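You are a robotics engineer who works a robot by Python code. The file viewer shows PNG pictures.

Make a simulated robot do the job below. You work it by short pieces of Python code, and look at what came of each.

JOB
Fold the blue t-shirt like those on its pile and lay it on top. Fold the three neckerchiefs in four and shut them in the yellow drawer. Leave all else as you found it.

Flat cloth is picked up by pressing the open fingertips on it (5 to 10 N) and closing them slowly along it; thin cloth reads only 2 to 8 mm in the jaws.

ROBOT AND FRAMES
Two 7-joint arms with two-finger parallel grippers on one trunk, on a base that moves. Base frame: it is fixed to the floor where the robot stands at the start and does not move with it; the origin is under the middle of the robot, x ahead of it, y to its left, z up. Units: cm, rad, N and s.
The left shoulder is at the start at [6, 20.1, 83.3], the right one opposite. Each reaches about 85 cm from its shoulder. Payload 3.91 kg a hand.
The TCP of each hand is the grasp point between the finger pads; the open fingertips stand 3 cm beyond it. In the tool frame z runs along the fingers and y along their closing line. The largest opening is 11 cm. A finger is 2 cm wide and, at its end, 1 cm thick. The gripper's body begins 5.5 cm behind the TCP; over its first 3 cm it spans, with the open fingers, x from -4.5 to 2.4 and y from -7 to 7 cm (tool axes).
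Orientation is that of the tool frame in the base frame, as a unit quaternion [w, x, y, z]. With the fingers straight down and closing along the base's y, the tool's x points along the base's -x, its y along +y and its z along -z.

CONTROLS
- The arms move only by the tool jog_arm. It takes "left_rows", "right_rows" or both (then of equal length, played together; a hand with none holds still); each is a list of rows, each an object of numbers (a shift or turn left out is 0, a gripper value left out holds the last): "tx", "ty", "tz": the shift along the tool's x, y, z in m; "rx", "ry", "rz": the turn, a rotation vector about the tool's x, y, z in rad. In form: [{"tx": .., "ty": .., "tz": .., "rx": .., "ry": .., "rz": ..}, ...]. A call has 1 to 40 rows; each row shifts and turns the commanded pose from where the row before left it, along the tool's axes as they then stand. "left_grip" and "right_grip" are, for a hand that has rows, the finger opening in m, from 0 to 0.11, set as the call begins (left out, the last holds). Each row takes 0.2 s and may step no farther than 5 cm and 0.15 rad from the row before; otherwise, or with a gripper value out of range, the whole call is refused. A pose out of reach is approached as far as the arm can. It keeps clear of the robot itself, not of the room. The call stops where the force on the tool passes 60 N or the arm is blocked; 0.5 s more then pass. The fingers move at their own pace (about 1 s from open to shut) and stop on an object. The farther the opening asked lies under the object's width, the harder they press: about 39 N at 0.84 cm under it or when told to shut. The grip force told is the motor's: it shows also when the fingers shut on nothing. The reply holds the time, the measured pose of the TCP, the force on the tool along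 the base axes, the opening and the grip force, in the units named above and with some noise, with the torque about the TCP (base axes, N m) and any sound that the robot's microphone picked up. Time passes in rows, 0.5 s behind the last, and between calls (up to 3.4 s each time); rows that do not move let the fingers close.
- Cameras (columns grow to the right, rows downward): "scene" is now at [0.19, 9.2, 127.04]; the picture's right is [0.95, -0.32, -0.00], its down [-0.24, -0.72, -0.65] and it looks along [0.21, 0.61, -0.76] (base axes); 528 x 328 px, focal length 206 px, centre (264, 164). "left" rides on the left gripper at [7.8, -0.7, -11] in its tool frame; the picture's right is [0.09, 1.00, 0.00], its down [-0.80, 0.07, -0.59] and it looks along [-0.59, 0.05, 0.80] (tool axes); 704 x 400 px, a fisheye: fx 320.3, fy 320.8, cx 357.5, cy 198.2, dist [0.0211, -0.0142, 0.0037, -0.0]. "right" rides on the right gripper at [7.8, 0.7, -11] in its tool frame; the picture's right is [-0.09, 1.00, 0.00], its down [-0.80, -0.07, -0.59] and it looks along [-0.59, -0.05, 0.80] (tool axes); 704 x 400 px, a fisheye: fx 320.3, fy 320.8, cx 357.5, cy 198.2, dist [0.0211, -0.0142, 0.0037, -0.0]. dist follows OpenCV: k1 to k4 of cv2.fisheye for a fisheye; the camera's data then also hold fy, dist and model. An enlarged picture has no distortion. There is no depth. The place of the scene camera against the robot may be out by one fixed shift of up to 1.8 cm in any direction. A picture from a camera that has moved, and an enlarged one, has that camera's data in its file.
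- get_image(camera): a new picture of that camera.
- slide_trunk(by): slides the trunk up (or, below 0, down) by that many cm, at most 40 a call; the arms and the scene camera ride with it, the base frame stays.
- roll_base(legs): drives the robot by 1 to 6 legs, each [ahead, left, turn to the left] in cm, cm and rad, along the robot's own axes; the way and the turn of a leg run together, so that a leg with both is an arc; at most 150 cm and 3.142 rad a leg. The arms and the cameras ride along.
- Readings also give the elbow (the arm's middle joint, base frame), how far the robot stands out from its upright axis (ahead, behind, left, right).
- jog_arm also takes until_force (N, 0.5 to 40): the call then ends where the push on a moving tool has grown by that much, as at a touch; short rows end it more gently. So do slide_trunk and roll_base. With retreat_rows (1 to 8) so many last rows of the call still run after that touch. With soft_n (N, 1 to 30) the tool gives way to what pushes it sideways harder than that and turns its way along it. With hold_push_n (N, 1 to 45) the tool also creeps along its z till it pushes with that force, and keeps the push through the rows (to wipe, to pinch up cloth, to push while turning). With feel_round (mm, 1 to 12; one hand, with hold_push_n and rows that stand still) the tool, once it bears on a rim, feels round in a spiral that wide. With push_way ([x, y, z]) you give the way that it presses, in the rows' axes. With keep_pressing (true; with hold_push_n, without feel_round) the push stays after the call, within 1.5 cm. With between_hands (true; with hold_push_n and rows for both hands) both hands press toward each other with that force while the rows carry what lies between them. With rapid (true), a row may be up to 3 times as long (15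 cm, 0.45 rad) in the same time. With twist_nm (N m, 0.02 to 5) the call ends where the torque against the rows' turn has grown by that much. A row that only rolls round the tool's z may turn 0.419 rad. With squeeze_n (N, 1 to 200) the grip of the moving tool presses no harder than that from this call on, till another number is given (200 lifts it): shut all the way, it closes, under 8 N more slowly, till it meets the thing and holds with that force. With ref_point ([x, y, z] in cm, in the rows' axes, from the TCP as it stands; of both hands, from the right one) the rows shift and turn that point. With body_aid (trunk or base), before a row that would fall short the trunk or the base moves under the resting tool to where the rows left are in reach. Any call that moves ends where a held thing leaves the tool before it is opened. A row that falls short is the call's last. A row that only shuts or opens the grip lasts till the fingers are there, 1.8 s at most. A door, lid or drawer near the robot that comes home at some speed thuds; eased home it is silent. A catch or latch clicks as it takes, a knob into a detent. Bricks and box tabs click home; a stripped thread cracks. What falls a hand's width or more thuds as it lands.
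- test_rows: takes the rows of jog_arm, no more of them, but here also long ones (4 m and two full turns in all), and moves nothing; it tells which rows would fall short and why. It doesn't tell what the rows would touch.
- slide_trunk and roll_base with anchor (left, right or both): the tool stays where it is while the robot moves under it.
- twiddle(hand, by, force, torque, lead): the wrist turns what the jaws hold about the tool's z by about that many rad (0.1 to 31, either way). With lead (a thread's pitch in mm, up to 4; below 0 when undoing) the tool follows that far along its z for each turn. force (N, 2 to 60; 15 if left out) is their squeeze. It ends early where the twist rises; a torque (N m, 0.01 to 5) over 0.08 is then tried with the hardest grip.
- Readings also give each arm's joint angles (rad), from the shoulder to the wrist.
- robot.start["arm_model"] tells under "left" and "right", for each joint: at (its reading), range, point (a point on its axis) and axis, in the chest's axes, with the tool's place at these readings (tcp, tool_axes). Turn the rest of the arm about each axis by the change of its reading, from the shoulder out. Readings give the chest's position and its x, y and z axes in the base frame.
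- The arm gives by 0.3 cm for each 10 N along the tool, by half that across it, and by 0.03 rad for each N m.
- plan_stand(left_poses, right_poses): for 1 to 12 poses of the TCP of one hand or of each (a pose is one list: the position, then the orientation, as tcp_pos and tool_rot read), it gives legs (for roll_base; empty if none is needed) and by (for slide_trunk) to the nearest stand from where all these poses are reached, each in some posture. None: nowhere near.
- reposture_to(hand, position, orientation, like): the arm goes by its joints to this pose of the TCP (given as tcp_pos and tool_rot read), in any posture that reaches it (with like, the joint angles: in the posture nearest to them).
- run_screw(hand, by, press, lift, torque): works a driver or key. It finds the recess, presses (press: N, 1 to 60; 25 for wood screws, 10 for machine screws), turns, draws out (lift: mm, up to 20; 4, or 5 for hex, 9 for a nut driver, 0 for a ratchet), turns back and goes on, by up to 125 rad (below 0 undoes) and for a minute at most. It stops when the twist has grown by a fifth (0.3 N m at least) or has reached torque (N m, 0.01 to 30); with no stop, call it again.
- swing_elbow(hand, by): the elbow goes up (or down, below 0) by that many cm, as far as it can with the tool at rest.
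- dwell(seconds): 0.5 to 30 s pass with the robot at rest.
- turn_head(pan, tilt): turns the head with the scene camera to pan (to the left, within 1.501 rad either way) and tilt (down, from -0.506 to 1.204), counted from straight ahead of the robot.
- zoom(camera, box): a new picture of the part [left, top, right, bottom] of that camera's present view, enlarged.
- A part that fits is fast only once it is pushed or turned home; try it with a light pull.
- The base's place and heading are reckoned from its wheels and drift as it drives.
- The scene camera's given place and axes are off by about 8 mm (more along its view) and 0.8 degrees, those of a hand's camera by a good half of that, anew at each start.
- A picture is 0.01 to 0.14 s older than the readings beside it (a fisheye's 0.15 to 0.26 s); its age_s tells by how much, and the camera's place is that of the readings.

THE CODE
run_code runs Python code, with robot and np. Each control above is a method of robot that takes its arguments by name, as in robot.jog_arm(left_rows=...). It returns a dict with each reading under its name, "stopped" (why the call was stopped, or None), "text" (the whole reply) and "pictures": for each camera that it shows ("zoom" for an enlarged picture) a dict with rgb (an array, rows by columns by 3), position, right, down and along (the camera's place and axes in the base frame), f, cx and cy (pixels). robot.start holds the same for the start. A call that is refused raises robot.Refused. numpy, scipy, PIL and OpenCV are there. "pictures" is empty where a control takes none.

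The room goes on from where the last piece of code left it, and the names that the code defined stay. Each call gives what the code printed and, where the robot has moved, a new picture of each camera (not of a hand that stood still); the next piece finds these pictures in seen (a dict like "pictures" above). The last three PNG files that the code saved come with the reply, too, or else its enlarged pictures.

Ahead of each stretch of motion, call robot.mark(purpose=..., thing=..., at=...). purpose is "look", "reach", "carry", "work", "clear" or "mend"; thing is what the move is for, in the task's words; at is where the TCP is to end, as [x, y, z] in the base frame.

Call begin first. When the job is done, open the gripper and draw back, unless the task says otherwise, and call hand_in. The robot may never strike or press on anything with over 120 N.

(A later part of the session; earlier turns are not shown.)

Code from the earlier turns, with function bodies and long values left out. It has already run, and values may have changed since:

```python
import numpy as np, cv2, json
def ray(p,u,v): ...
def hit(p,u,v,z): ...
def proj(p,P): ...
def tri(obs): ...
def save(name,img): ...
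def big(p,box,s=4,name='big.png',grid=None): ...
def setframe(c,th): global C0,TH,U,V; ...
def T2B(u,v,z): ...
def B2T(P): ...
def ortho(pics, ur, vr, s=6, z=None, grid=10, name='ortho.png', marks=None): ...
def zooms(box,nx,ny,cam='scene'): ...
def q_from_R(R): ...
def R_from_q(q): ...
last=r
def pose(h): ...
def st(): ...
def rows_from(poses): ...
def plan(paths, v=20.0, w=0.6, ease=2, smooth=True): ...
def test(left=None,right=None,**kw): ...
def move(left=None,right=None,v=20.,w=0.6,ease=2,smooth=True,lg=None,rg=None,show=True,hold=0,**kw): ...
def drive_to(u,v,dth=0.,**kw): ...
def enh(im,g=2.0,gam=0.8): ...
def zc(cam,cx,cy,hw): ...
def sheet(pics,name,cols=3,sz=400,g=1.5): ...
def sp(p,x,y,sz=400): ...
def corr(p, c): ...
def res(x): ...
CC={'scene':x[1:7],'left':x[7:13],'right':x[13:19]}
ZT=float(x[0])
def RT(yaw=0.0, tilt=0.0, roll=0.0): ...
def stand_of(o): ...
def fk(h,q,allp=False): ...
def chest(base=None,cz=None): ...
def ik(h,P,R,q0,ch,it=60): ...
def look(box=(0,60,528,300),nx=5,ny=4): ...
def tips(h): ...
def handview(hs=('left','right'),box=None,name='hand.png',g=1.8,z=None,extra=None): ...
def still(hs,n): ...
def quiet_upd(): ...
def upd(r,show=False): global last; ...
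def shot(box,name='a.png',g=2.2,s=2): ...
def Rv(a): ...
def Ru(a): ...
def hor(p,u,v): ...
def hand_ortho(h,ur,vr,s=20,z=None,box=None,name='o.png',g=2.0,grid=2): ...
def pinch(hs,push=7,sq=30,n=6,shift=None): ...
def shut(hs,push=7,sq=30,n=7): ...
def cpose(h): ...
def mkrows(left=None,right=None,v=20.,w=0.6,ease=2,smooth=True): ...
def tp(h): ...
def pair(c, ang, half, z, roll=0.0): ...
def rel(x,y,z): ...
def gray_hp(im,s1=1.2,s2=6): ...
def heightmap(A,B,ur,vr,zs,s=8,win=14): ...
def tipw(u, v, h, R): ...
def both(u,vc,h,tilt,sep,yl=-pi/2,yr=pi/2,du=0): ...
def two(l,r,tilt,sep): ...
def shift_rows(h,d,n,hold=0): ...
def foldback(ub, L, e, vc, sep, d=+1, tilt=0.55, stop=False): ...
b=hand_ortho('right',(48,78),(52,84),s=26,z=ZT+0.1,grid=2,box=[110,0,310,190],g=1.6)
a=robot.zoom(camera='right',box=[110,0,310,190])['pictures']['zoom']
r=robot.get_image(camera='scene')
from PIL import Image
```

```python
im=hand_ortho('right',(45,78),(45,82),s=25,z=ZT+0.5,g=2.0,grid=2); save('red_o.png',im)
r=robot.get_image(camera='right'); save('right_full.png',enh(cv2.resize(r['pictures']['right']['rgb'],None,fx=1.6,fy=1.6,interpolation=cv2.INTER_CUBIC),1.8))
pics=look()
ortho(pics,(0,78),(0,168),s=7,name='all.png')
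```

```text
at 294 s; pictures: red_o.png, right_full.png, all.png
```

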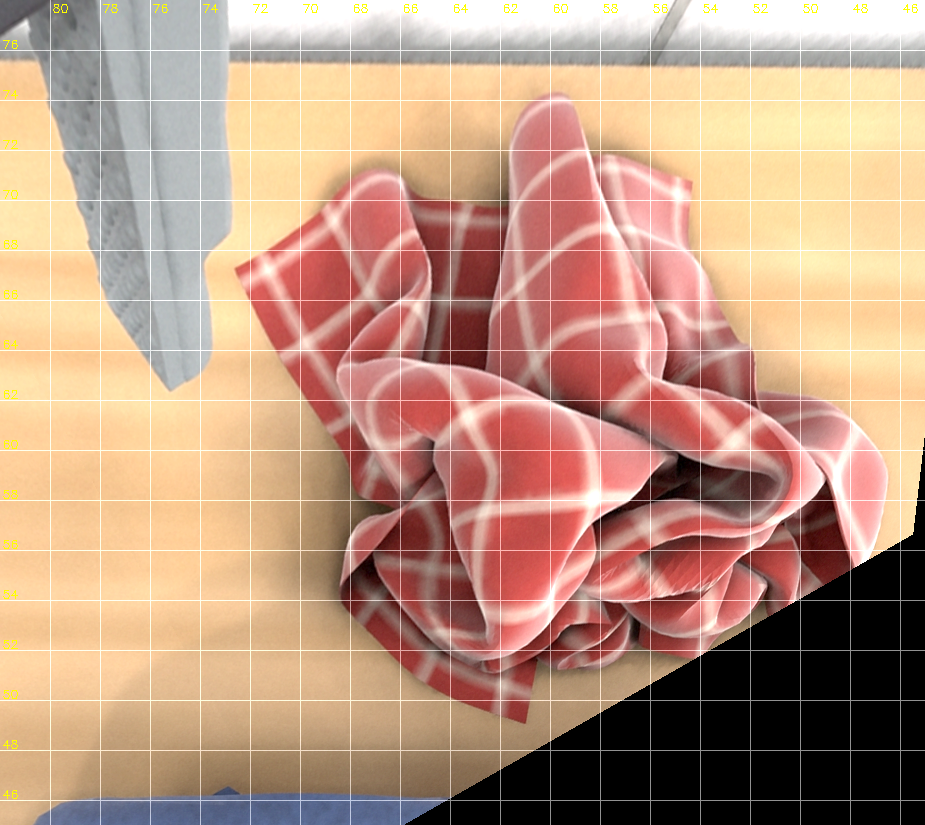

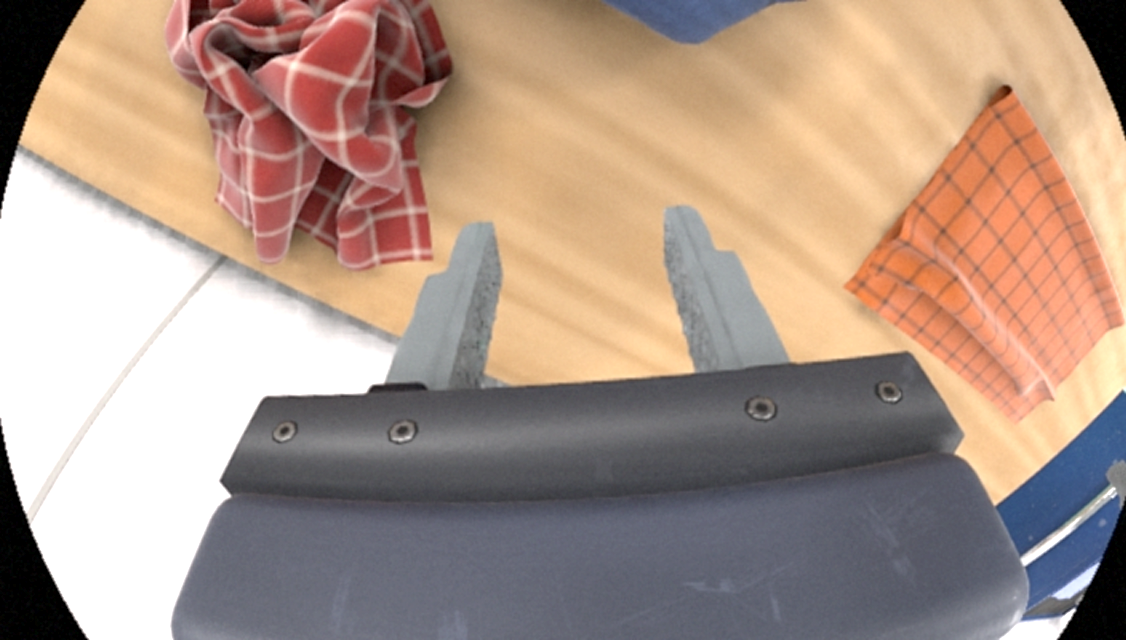

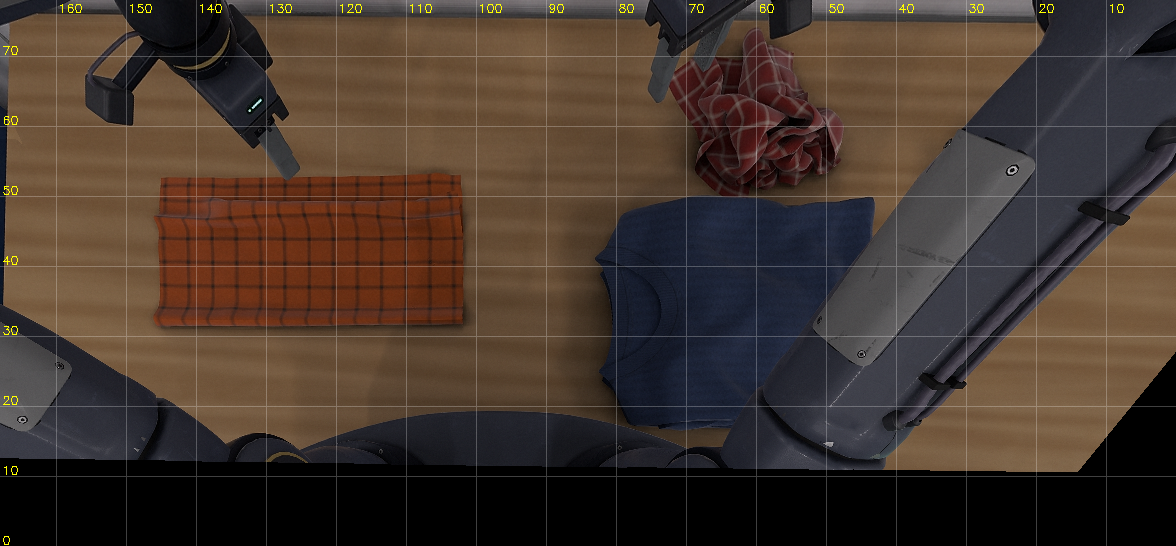

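```python
A=np.array([67.4,72.6]); e1=np.array([0.52,-0.854]); e2=np.array([-0.854,-0.52])
pA=A+3.4*e1+1.1*e2
for base in [(-1,62),(-1,66),(0,62),(0,66)]:
  for tilt in (0.1,0.2,0.3,0.4):
    ch=chest(base)
    P,R=tipw(pA[0],pA[1],0,RT(0.55,tilt))
    q,e,er=ik('left',P,R,last['left_joint angles'],ch)
    P,R=tipw(70.4,58,0,RT(0,tilt))
    q2,e2_,er2=ik('right',P,R,last['right_joint angles'],ch)
    print(base,tilt,'L',round(e,1),q.round(2),'R',round(e2_,1),q2.round(2))
```

```text
(-1, 62) 0.1 L 0.0 [-0.15  1.6   0.07  0.4  -0.53  1.16  0.9 ] R 3.7 [-0.18  1.91 -0.    0.06 -0.36  1.44  0.21]
(-1, 62) 0.2 L 0.0 [-0.18  1.53  0.02  0.6  -0.59  1.    1.02] R 0.0 [-0.2   1.63 -0.04  0.39 -0.4   1.03  0.36]
(-1, 62) 0.3 L 0.0 [-0.22  1.49 -0.05  0.73 -0.66  0.88  1.14] R 0.0 [-0.22  1.52 -0.09  0.64 -0.43  0.8   0.45]
(-1, 62) 0.4 L 0.0 [-0.28  1.47 -0.13  0.83 -0.73  0.77  1.28] R 0.0 [-0.26  1.47 -0.16  0.81 -0.47  0.6   0.55]
(-1, 66) 0.1 L 0.0 [-0.21  1.72  0.09  0.19 -0.52  1.26  0.9 ] R 1.7 [-0.13  1.77 -0.01  0.06 -0.36  1.31  0.2 ]
(-1, 66) 0.2 L 0.0 [-0.24  1.61  0.03  0.46 -0.59  1.08  1.04] R 0.0 [-0.14  1.55 -0.05  0.51 -0.4   0.96  0.32]
(-1, 66) 0.3 L 0.0 [-0.28  1.56 -0.03  0.62 -0.65  0.95  1.17] R 0.0 [-0.16  1.46 -0.09  0.73 -0.43  0.75  0.4 ]
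(-1, 66) 0.4 L 0.0 [-0.33  1.53 -0.11  0.73 -0.72  0.85  1.3 ] R 0.0 [-0.2   1.41 -0.16  0.88 -0.47  0.55  0.5 ]
(0, 62) 0.1 L 0.0 [-0.15  1.55  0.06  0.53 -0.53  1.1   0.94] R 0.0 [-0.19  1.77 -0.01  0.07 -0.37  1.29  0.27]
(0, 62) 0.2 L 0.0 [-0.18  1.49  0.01  0.69 -0.6   0.96  1.05] R 0.0 [-0.21  1.57 -0.05  0.52 -0.4   0.96  0.39]
(0, 62) 0.3 L 0.0 [-0.23  1.45 -0.06  0.81 -0.67  0.84  1.18] R 0.0 [-0.23  1.49 -0.11  0.73 -0.44  0.75  0.48]
(0, 62) 0.4 L 0.0 [-0.29  1.44 -0.14  0.9  -0.74  0.74  1.32] R 0.0 [-0.28  1.44 -0.18  0.88 -0.47  0.56  0.58]
(0, 66) 0.1 L 0.0 [-0.21  1.63  0.07  0.39 -0.53  1.17  0.96] R 0.0 [-0.13  1.62 -0.02  0.33 -0.37  1.16  0.26]
(0, 66) 0.2 L 0.0 [-0.24  1.56  0.02  0.58 -0.59  1.02  1.08] R 0.0 [-0.15  1.5  -0.06  0.62 -0.4   0.91  0.35]
(0, 66) 0.3 L 0.0 [-0.29  1.52 -0.05  0.71 -0.66  0.91  1.2 ] R 0.0 [-0.17  1.43 -0.1   0.81 -0.44  0.7   0.43]
(0, 66) 0.4 L 0.0 [-0.34  1.5  -0.12  0.8  -0.73  0.81  1.34] R 0.0 [-0.21  1.39 -0.18  0.95 -0.47  0.51  0.52]
at 294 s; pictures: none, as the robot has not moved
```

```python
RA=RT(0.55,0.2)
robot.mark(purpose='reach',thing='red neckerchief',at=tipw(pA[0],pA[1],0,RA)[0].tolist())
drive_to(-1,64.5)
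L=[tipw(pA[0]-0.8,pA[1]-0.3,8,RA)]; Rr=[tipw(58,46,17,RT(-0.1,0.2))]
o=test(L,Rr)
```

```text
leg [ 5.9600e-01 -3.1954e+01  2.0000e-03]
  > stops so far: 1
t=296.2 base(u,v)=[-0.7 64.4] head=-0.005 chest z=113.3
  left uvz [ 44.4  88.2 103. ] z-ax [-0. -0. -1.] y-ax [ 0.72  0.7  -0.  ] w 5.0 gf 0.1 F [0.1, 0.2, 0.0] q [0.295, 0.464, 0.377, 1.812, -0.621, 1.009, -0.38]
  right uvz [ 53.5  44.1 101. ] z-ax [-0. -0. -1.] y-ax [-0.57  0.82 -0.  ] w 5.05 gf 0.0 F [0.4, -0.1, 0.4] q [-0.007, 0.726, 0.087, 1.445, -0.476, 1.051, -0.279]
TEST(12 rows): every row is in reach
at 296 s; pictures: scene, right, left
```

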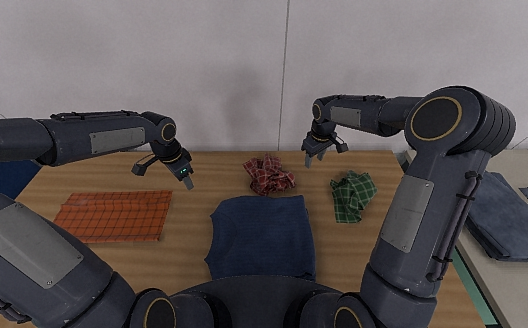

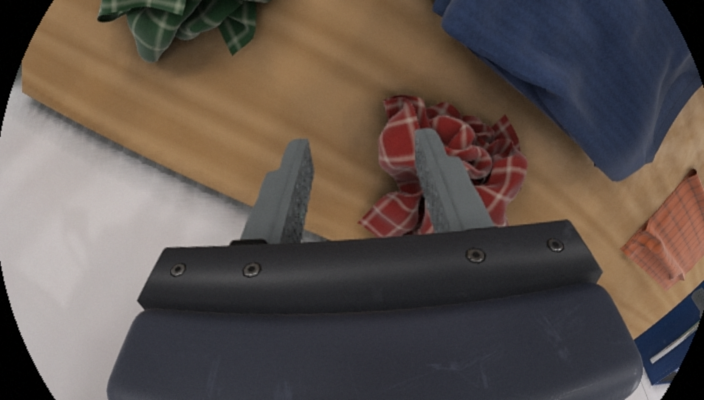

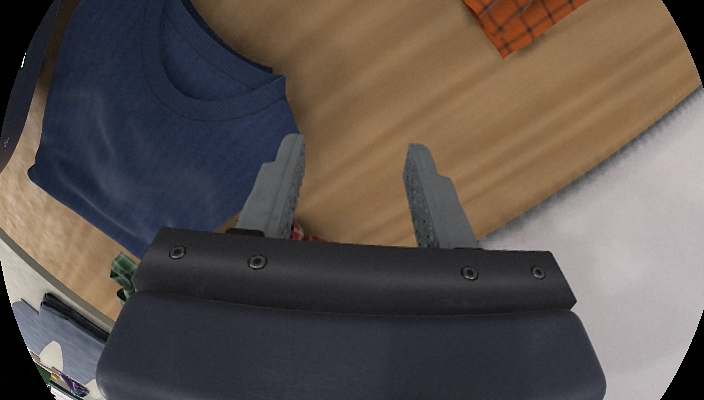

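```python
shot([320,155,390,235],'green_s.png',g=2.4,s=2)
move(L,Rr,v=22,w=0.7,lg=4.8)
hv=handview(('left',),z=ZT+0.1)
im=hand_ortho('left',(56,78),(52,80),s=30,z=ZT+0.3,g=2.0,grid=2); save('red_o.png',im)
```

```text
> stops so far: 1
t=299.0 base(u,v)=[-0.7 64.4] head=-0.005 chest z=113.3
  left uvz [66.9 68.5 91. ] z-ax [ 0.17  0.11 -0.98] y-ax [-0.52  0.85  0.  ] w 4.7 gf 0.0 F [-0.2, 0.3, -0.4] q [-0.274, 1.351, -0.007, 0.742, -0.557, 1.07, 1.073]
  right uvz [ 57.4  46.1 100. ] z-ax [ 0.2  -0.01 -0.98] y-ax [0.09 1.   0.01] w 5.05 gf 0.0 F [0.3, 0.0, 0.3] q [-0.168, 0.759, -0.11, 1.463, -0.426, 0.792, 0.428]
at 299 s; pictures: scene, right, left, green_s.png, hand.png, red_o.png
```

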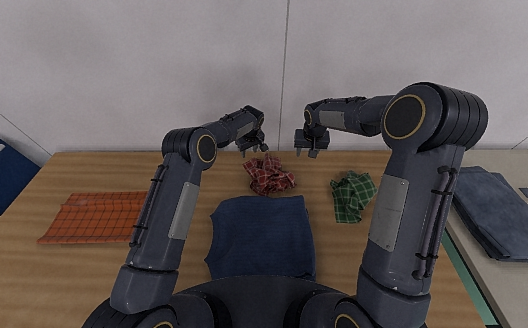

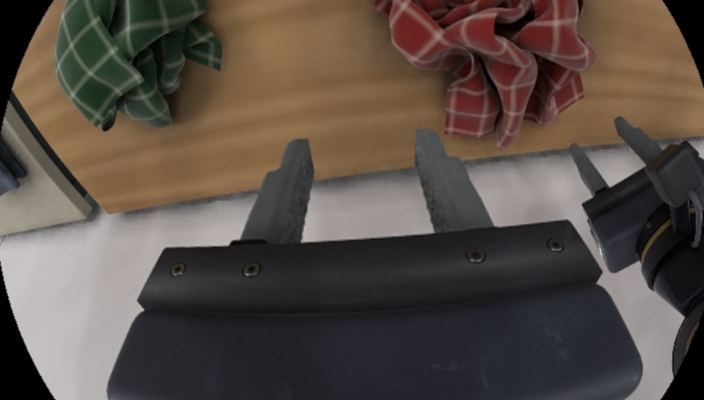

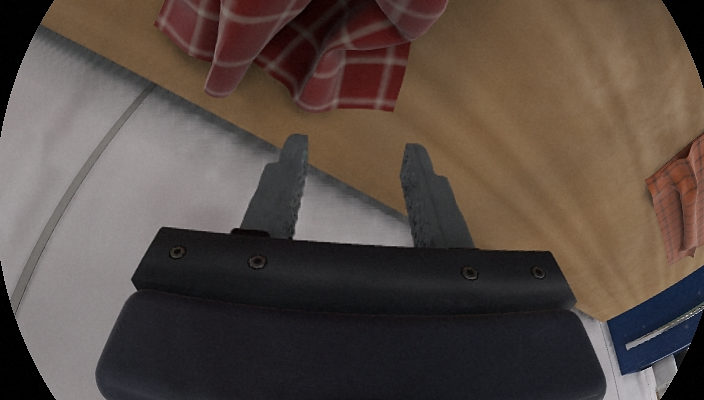

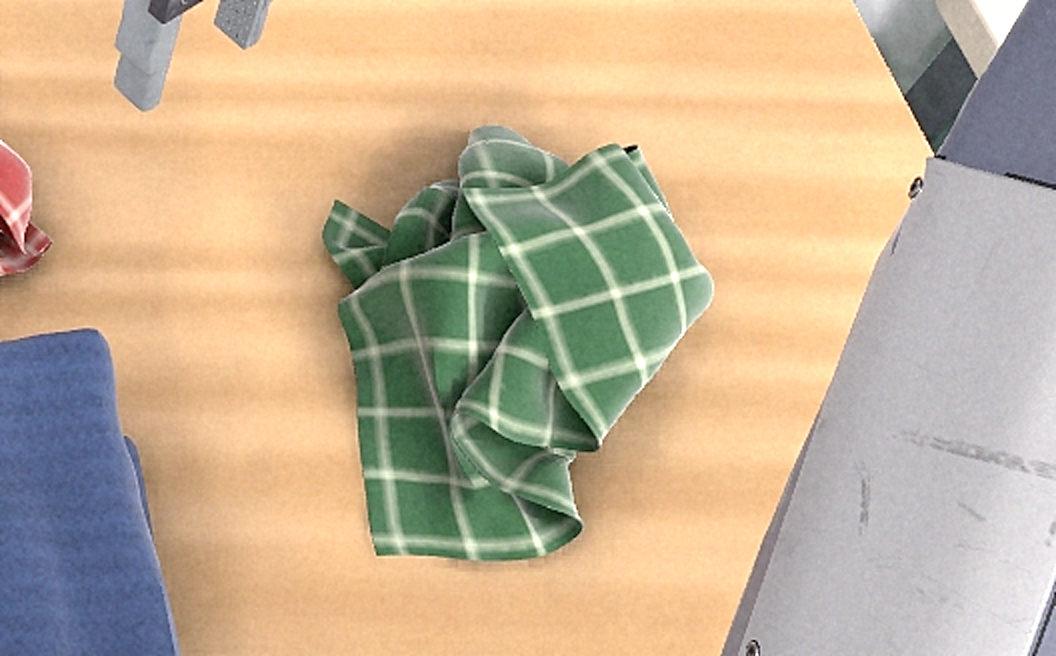

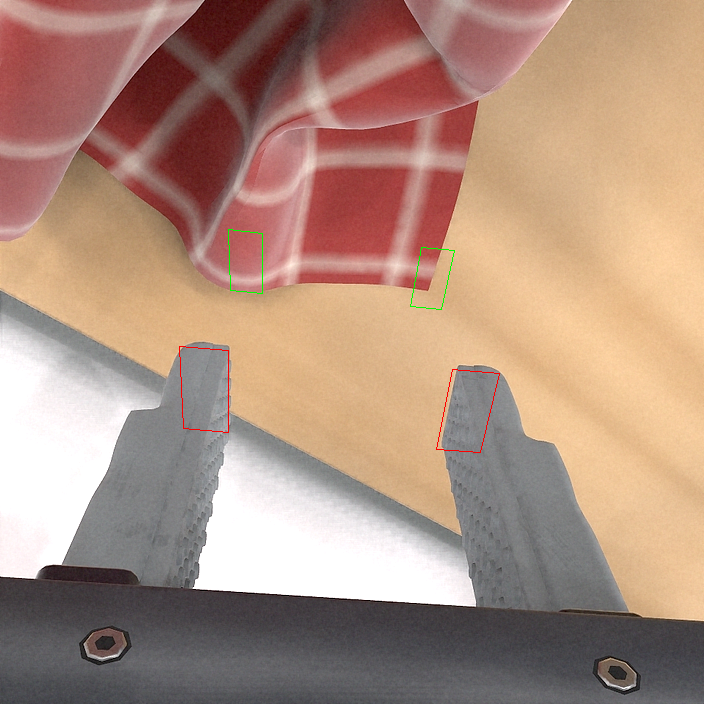

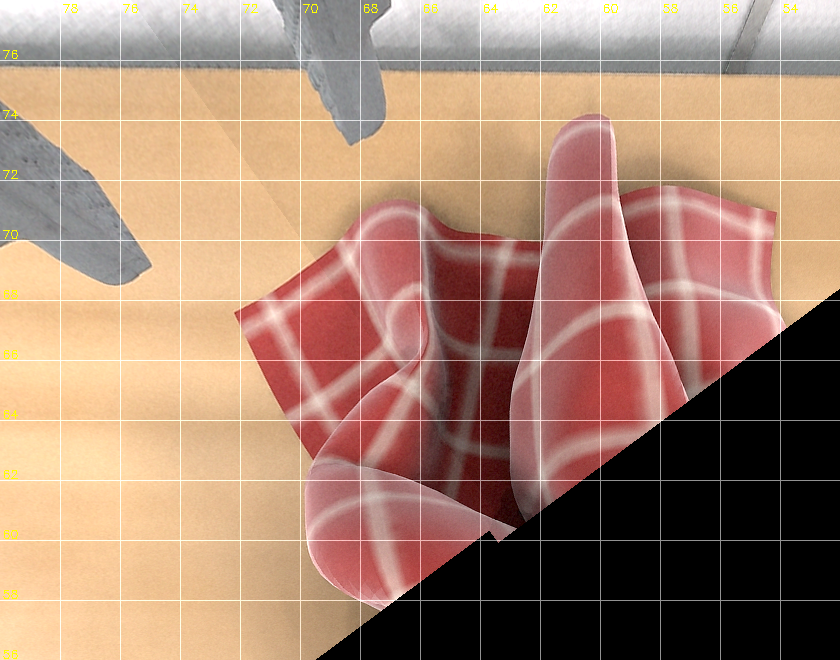

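```python
z=robot.zoom(camera='right',box=[420,20,600,170])['pictures']['zoom']; save('r1.png',enh(cv2.resize(z['rgb'],None,fx=1.5,fy=1.5,interpolation=cv2.INTER_CUBIC),1.8))
z=robot.zoom(camera='left',box=[140,0,300,120])['pictures']['zoom']; save('l1.png',enh(cv2.resize(z['rgb'],None,fx=1.5,fy=1.5,interpolation=cv2.INTER_CUBIC),2.2))
shot([238,145,302,200],'red_s.png',g=2.4,s=2)
```

```text
at 299 s; pictures: r1.png, l1.png, red_s.png
```

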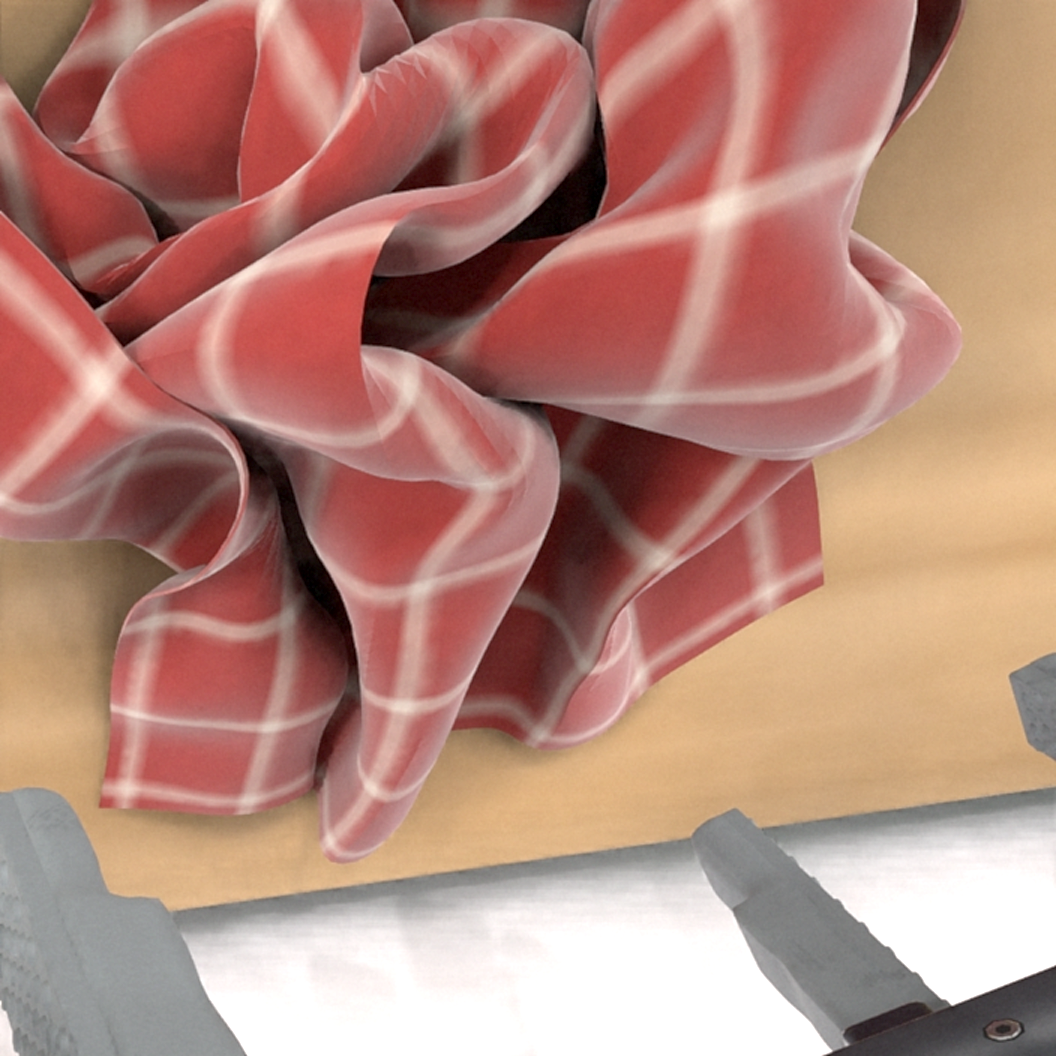

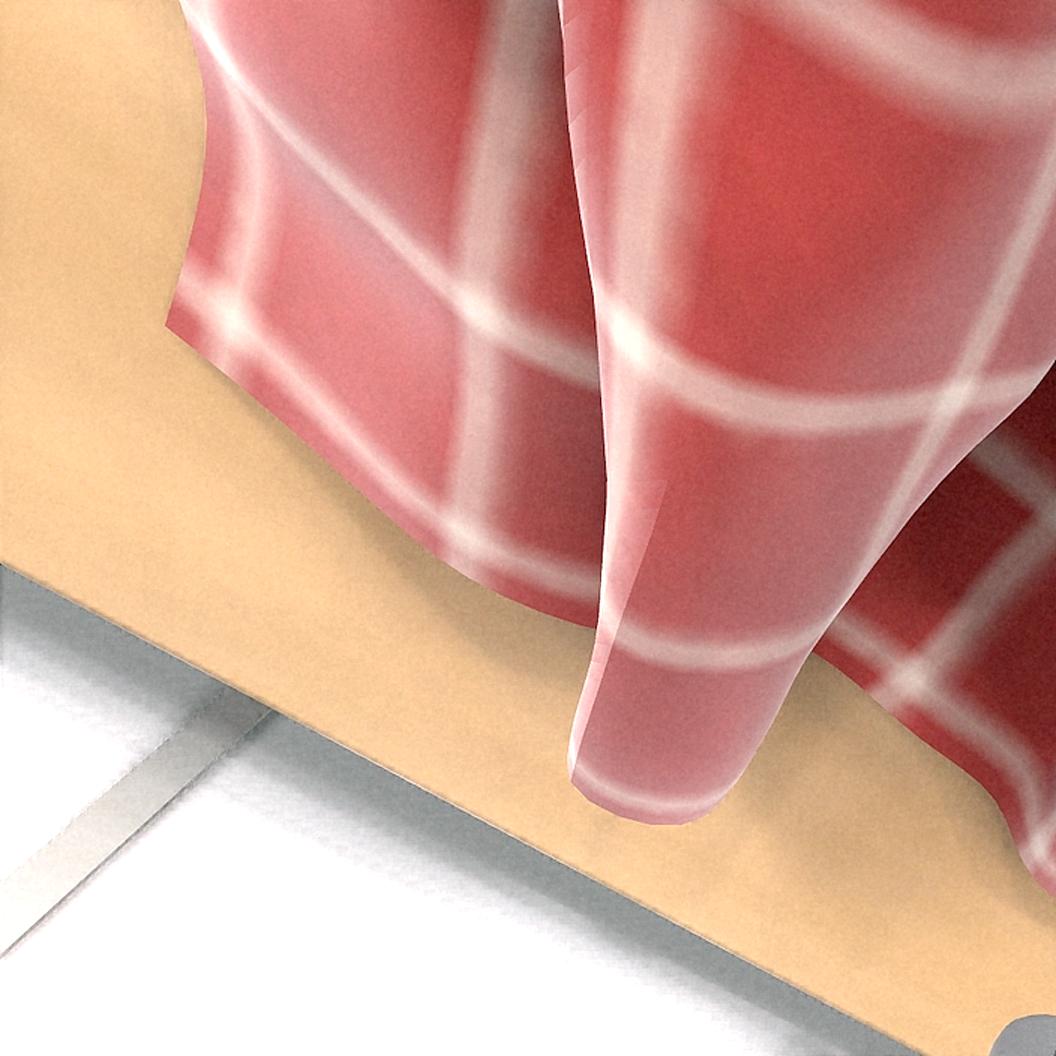

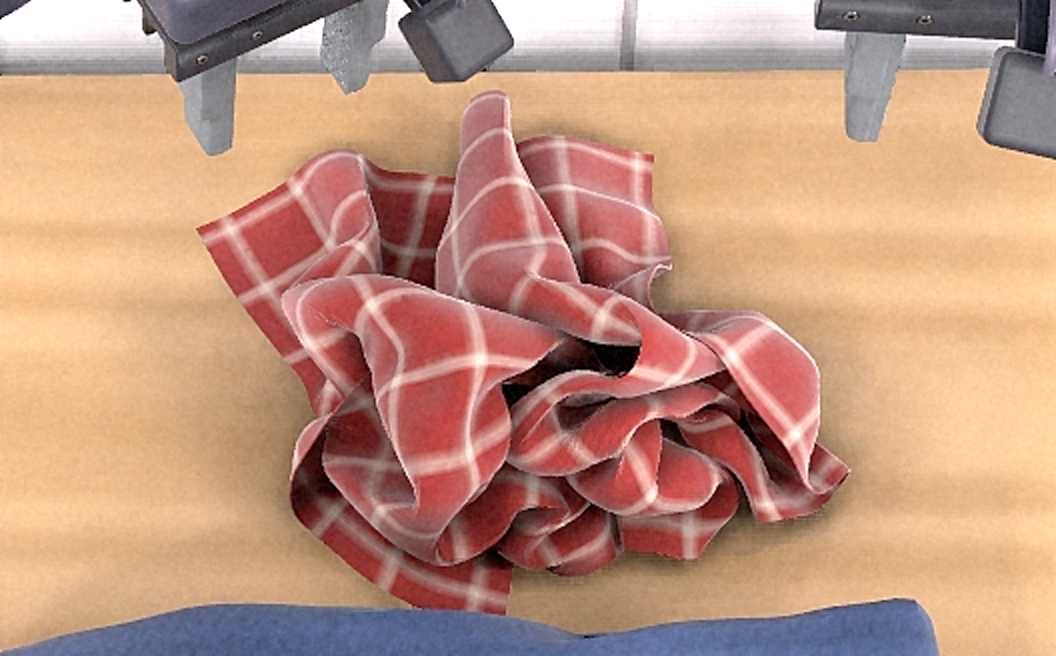

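```python
A=np.array([67.55,72.2]); e1=np.array([0.53,-0.848]); e2=np.array([-0.86,-0.51])
pA=A+3.55*e1+1.0*e2
move([tipw(pA[0],pA[1],2.5,RA),tipw(pA[0],pA[1],0.55,RA)],v=10,show=False)
pinch(['left'],push=8)
handview(('left',),z=ZT+0.1)
```

```text
> stops so far: 1
  > stops so far: 1
t=301.9 base(u,v)=[-0.7 64.4] head=-0.005 chest z=113.3
  left uvz [68.3 68.4 83.3] z-ax [ 0.17  0.1  -0.98] y-ax [-0.53  0.85  0.  ] w 4.7 gf 0.1 F [-1.4, -0.8, 7.8] q [-0.227, 1.562, -0.014, 0.534, -0.545, 1.04, 1.038]
  right uvz [ 57.4  46.  100. ] z-ax [ 0.2  -0.01 -0.98] y-ax [0.09 1.   0.01] w 5.05 gf 0.1 F [0.0, -0.1, 0.2] q [-0.166, 0.763, -0.108, 1.459, -0.426, 0.794, 0.426]
at 302 s; pictures: scene, left, hand.png
```

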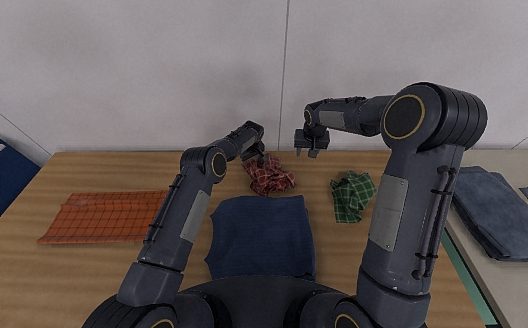

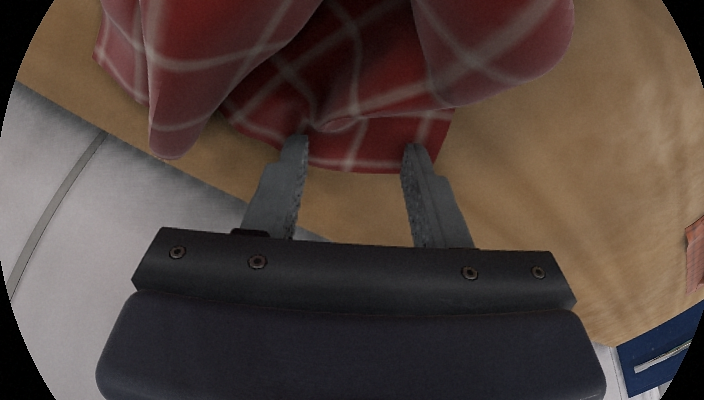

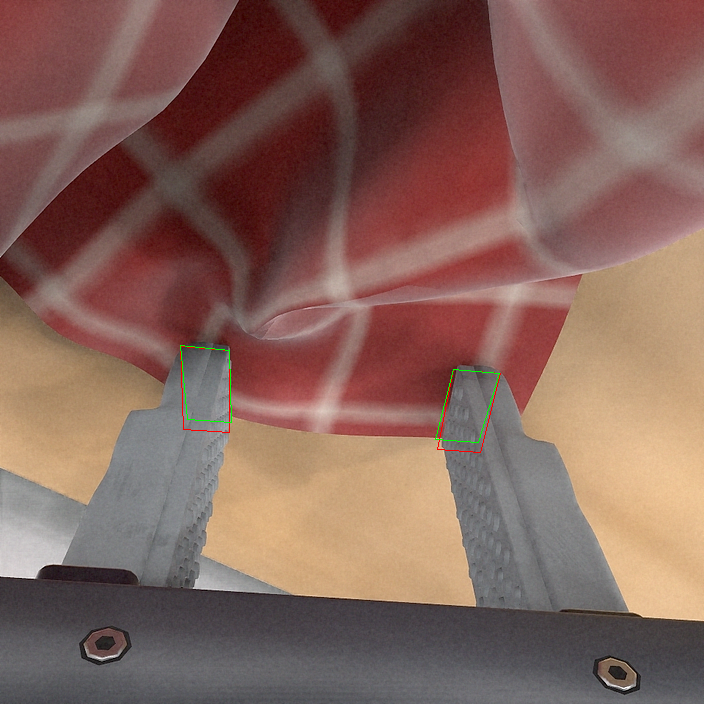

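```python
shut(['left'],push=8,sq=7.5,n=8)
shut(['left'],push=5,sq=30,n=3)
handview(('left',),z=ZT+0.1)
```

```text
> stops so far: 1
t=306.9 base(u,v)=[-0.7 64.4] head=-0.005 chest z=113.3
  left uvz [68.3 68.5 83.3] z-ax [ 0.17  0.1  -0.98] y-ax [-0.52  0.85 -0.  ] w 0.25 gf 18.8 F [-2.0, 0.7, 8.5] q [-0.225, 1.56, -0.016, 0.539, -0.545, 1.033, 1.033]
  right uvz [ 57.4  46.1 100.1] z-ax [ 0.2  -0.02 -0.98] y-ax [0.09 1.   0.  ] w 5.05 gf 0.1 F [0.0, 0.0, 0.0] q [-0.166, 0.761, -0.108, 1.459, -0.426, 0.794, 0.426]
  > stops so far: 1
t=307.7 base(u,v)=[-0.7 64.4] head=-0.005 chest z=113.3
  left uvz [68.3 68.5 83.3] z-ax [ 0.17  0.1  -0.98] y-ax [-0.52  0.85 -0.  ] w 0.2 gf 38.9 F [0.3, 1.3, 4.7] q [-0.227, 1.552, -0.019, 0.557, -0.548, 1.023, 1.04]
  right uvz [ 57.4  46.1 100. ] z-ax [ 0.2  -0.02 -0.98] y-ax [0.09 1.   0.  ] w 5.05 gf 0.1 F [0.2, 0.0, 0.2] q [-0.166, 0.761, -0.108, 1.461, -0.426, 0.794, 0.428]
at 308 s; pictures: scene, left, hand.png
```

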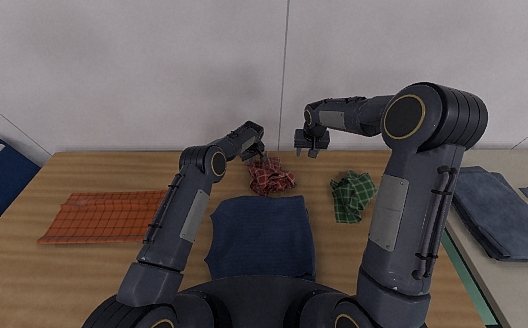

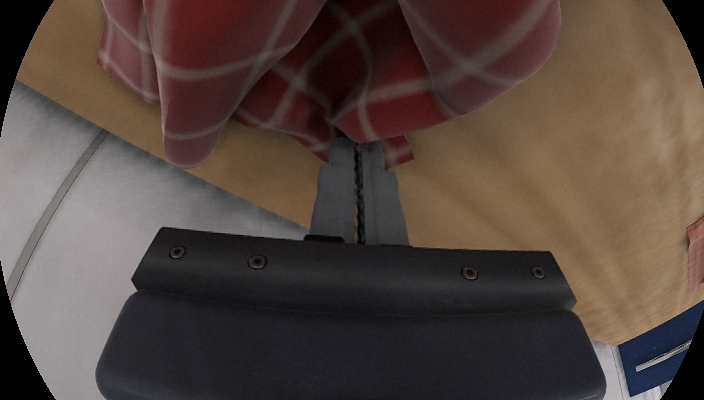

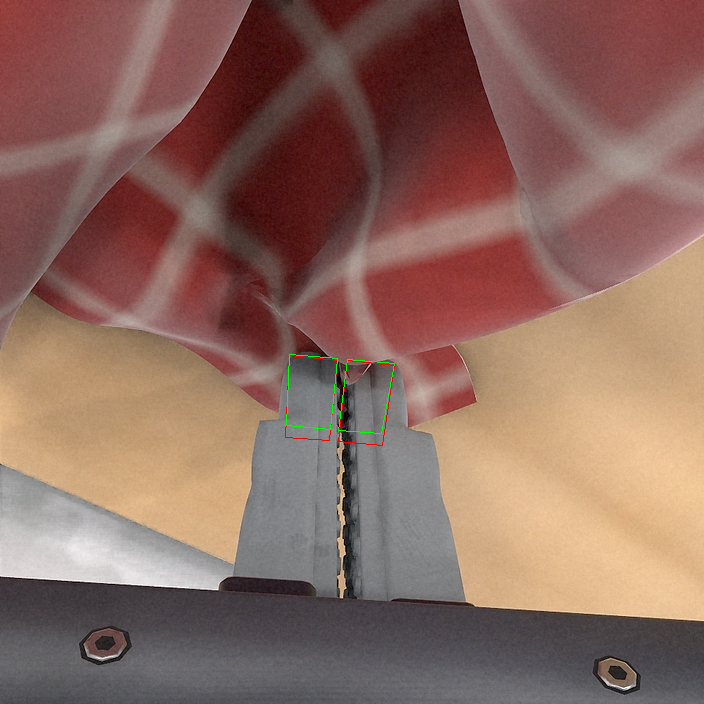

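```python
L=[tipw(68.3,71,2.0,RT(0.45,0.22)),tipw(68,80,3,RT(0.2,0.25)),tipw(67.5,89,3,RT(0.0,0.25))]
robot.mark(purpose='work',thing='red neckerchief',at=L[-1][0].tolist())
test(L)
move(L,v=16)
im=hand_ortho('right',(46,78),(44,92),s=22,z=ZT+0.3,g=2.0,grid=2); save('red_o.png',im)
shot([205,135,305,200],'red_s.png',g=2.4,s=2)
```

```text
TEST(6 rows): every row is in reach
  > stops so far: 1
t=310.5 base(u,v)=[-0.7 64.4] head=-0.005 chest z=113.3
  left uvz [66.6 89.  85.9] z-ax [ 0.24 -0.   -0.97] y-ax [-0.01  1.   -0.  ] w 0.2 gf 38.8 F [-0.1, -0.5, -0.4] q [0.176, 1.175, 0.11, 1.031, -0.625, 0.724, 0.251]
  right uvz [ 57.4  46.1 100.1] z-ax [ 0.2  -0.02 -0.98] y-ax [0.09 1.   0.  ] w 5.05 gf 0.2 F [-0.1, 0.0, 0.2] q [-0.168, 0.759, -0.11, 1.463, -0.426, 0.794, 0.428]
at 311 s; pictures: scene, left, red_o.png, red_s.png
```

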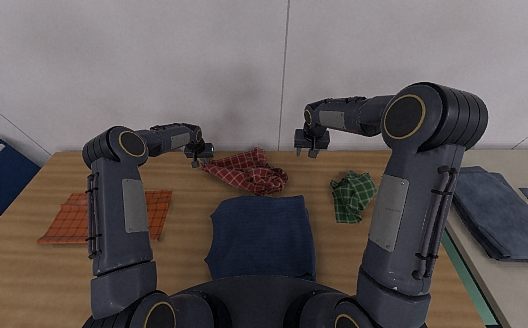

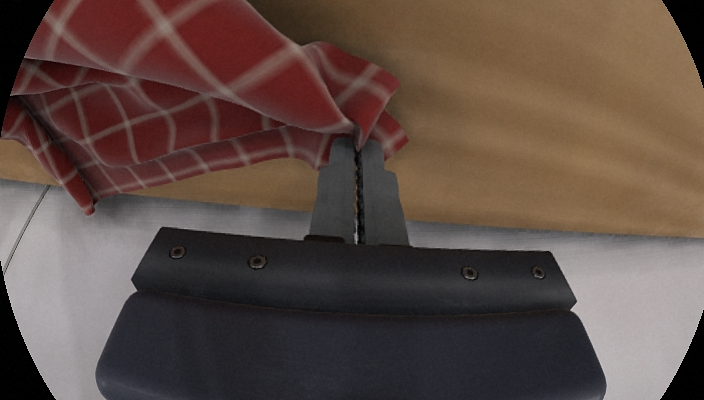

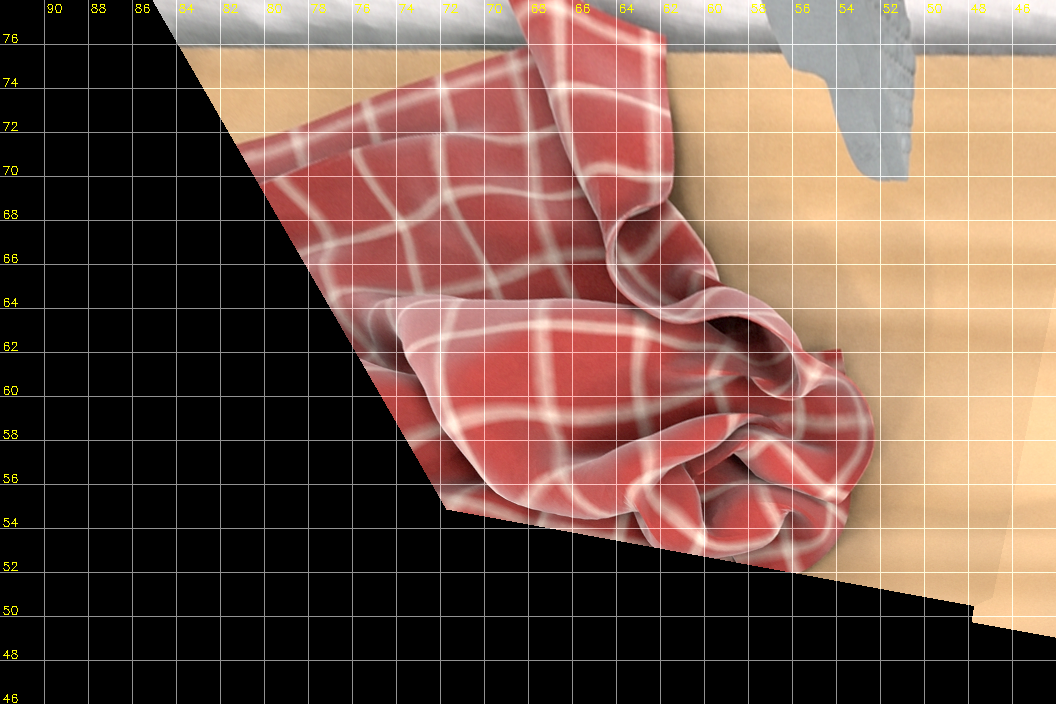

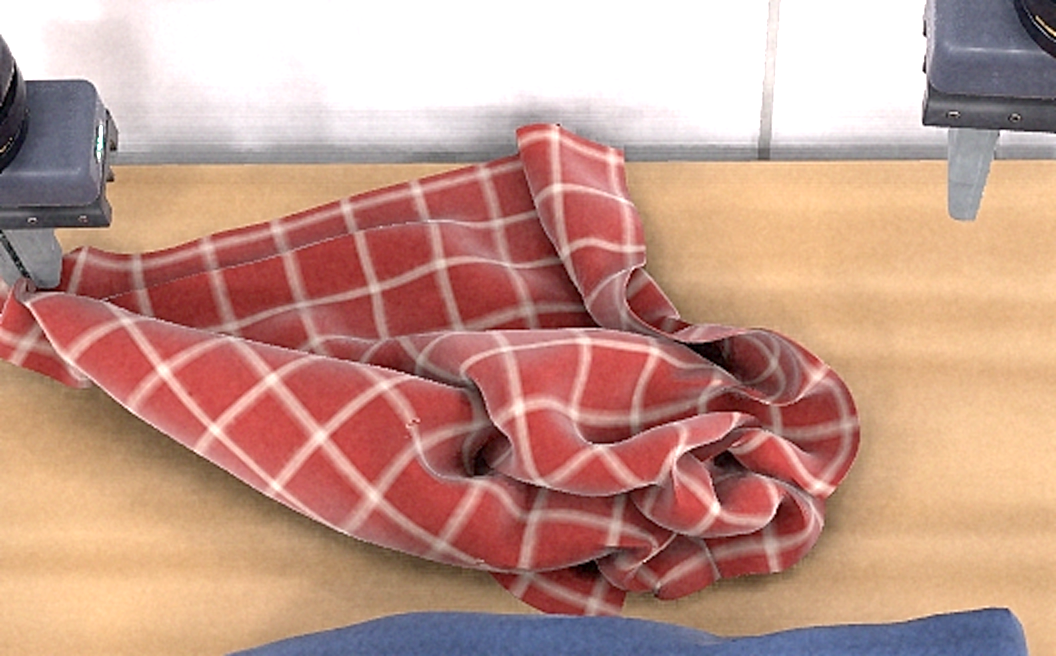

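```python
zr=corr(robot.zoom(camera='right',box=[470,50,630,190])['pictures']['zoom'],CC['right']); save('r1.png',enh(zr['rgb'],1.8))
zl=corr(robot.zoom(camera='left',box=[10,100,170,240])['pictures']['zoom'],CC['left']); save('l1.png',enh(zl['rgb'],2.2))
zs=shot([240,135,290,175],'red_s.png',g=2.4,s=1)
```

```text
at 311 s; pictures: r1.png, l1.png, red_s.png
```

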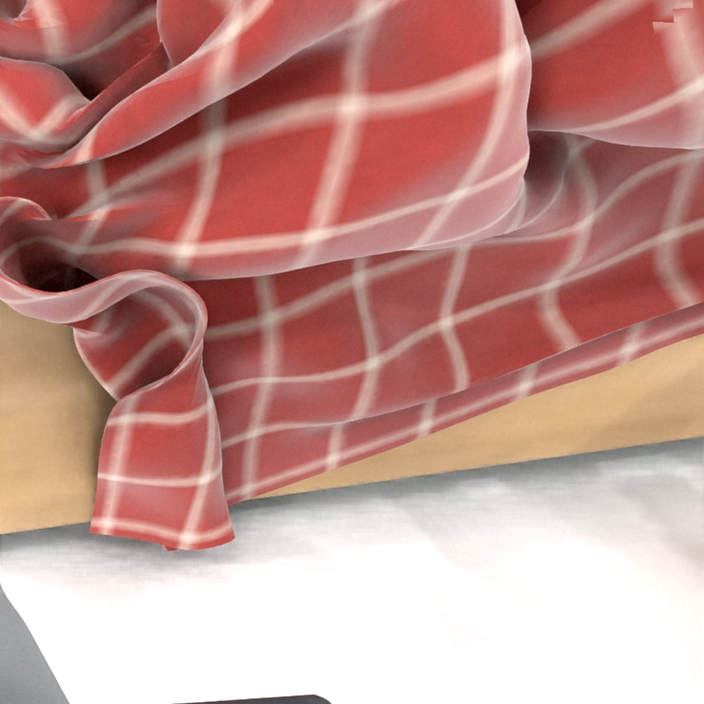

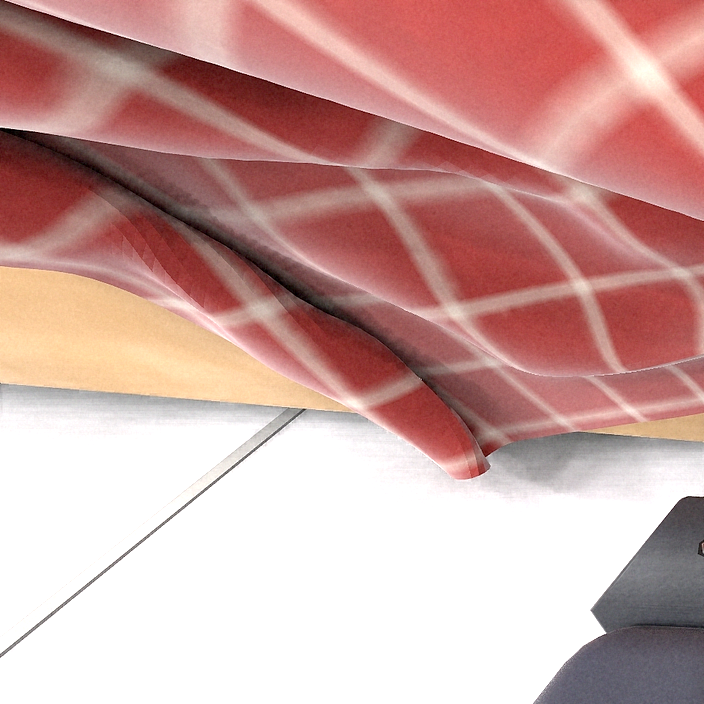

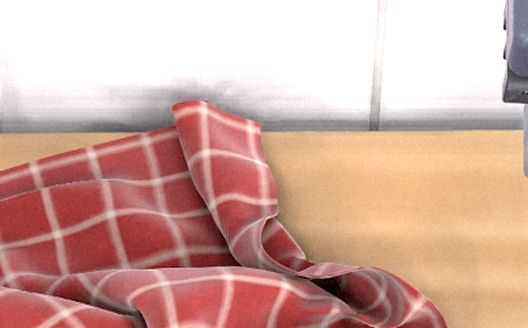

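```python
for nm,obs in [('B',[(zr,90,531),(zs,261,123)]),('cross1',[(zr,110,526),(zs,252,128)]),('cross2',[(zr,196,537),(zs,203,108)]),('spike',[(zr,235,539),(zs,173,104),(zl,478,478)]),('spike2',[(zr,235,539),(zl,478,478)]),('c2b',[(zr,207,482),(zs,205,152)]),('c1b',[(zr,117,478),(zs,255,163)]),('c1c',[(zr,124,419),(zs,262,200)])]:
    X,e=tri(obs); print(nm,B2T(X).round(1),np.round(e,2))
```

```text
B [76.2 61.9 80. ] [0.23 0.23]
cross1 [75.3 62.4 80.7] [0.31 0.31]
cross2 [74.9 65.3 82.7] [0.19 0.19]
spike [75.5 67.1 82.8] [0.14 0.33 0.2 ]
spike2 [75.6 67.1 82.9] [0.04 0.04]
c2b [72.1 65.2 82.2] [0.3 0.3]
c1b [72.7 62.3 80.4] [0.27 0.27]
c1c [69.6 62.  80.5] [0.14 0.14]
at 311 s; pictures: none, as the robot has not moved
```

```python
L=[tipw(60.5,97,2.5,RT(-0.2,0.15))]
robot.mark(purpose='work',thing='red neckerchief',at=L[-1][0].tolist())
test(L)
move(L,v=12)
zr=corr(robot.zoom(camera='right',box=[470,20,680,190])['pictures']['zoom'],CC['right']); save('r1.png',enh(zr['rgb'],1.8))
zs=shot([190,135,300,205],'red_s.png',g=2.4,s=2)
```

```text
TEST(3 rows): every row is in reach
  > stops so far: 1
t=312.4 base(u,v)=[-0.7 64.4] head=-0.005 chest z=113.4
  left uvz [60.1 97.1 85.5] z-ax [ 0.15 -0.03 -0.99] y-ax [ 0.2   0.98 -0.  ] w 0.2 gf 38.9 F [-0.1, -0.2, -0.1] q [0.4, 1.049, 0.208, 1.208, -0.66, 0.749, -0.077]
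  right uvz [ 57.4  46.1 100.1] z-ax [ 0.2  -0.02 -0.98] y-ax [0.09 1.   0.  ] w 5.05 gf 0.1 F [0.1, -0.2, 0.3] q [-0.166, 0.761, -0.11, 1.461, -0.426, 0.792, 0.428]
at 313 s; pictures: scene, left, r1.png, red_s.png
```

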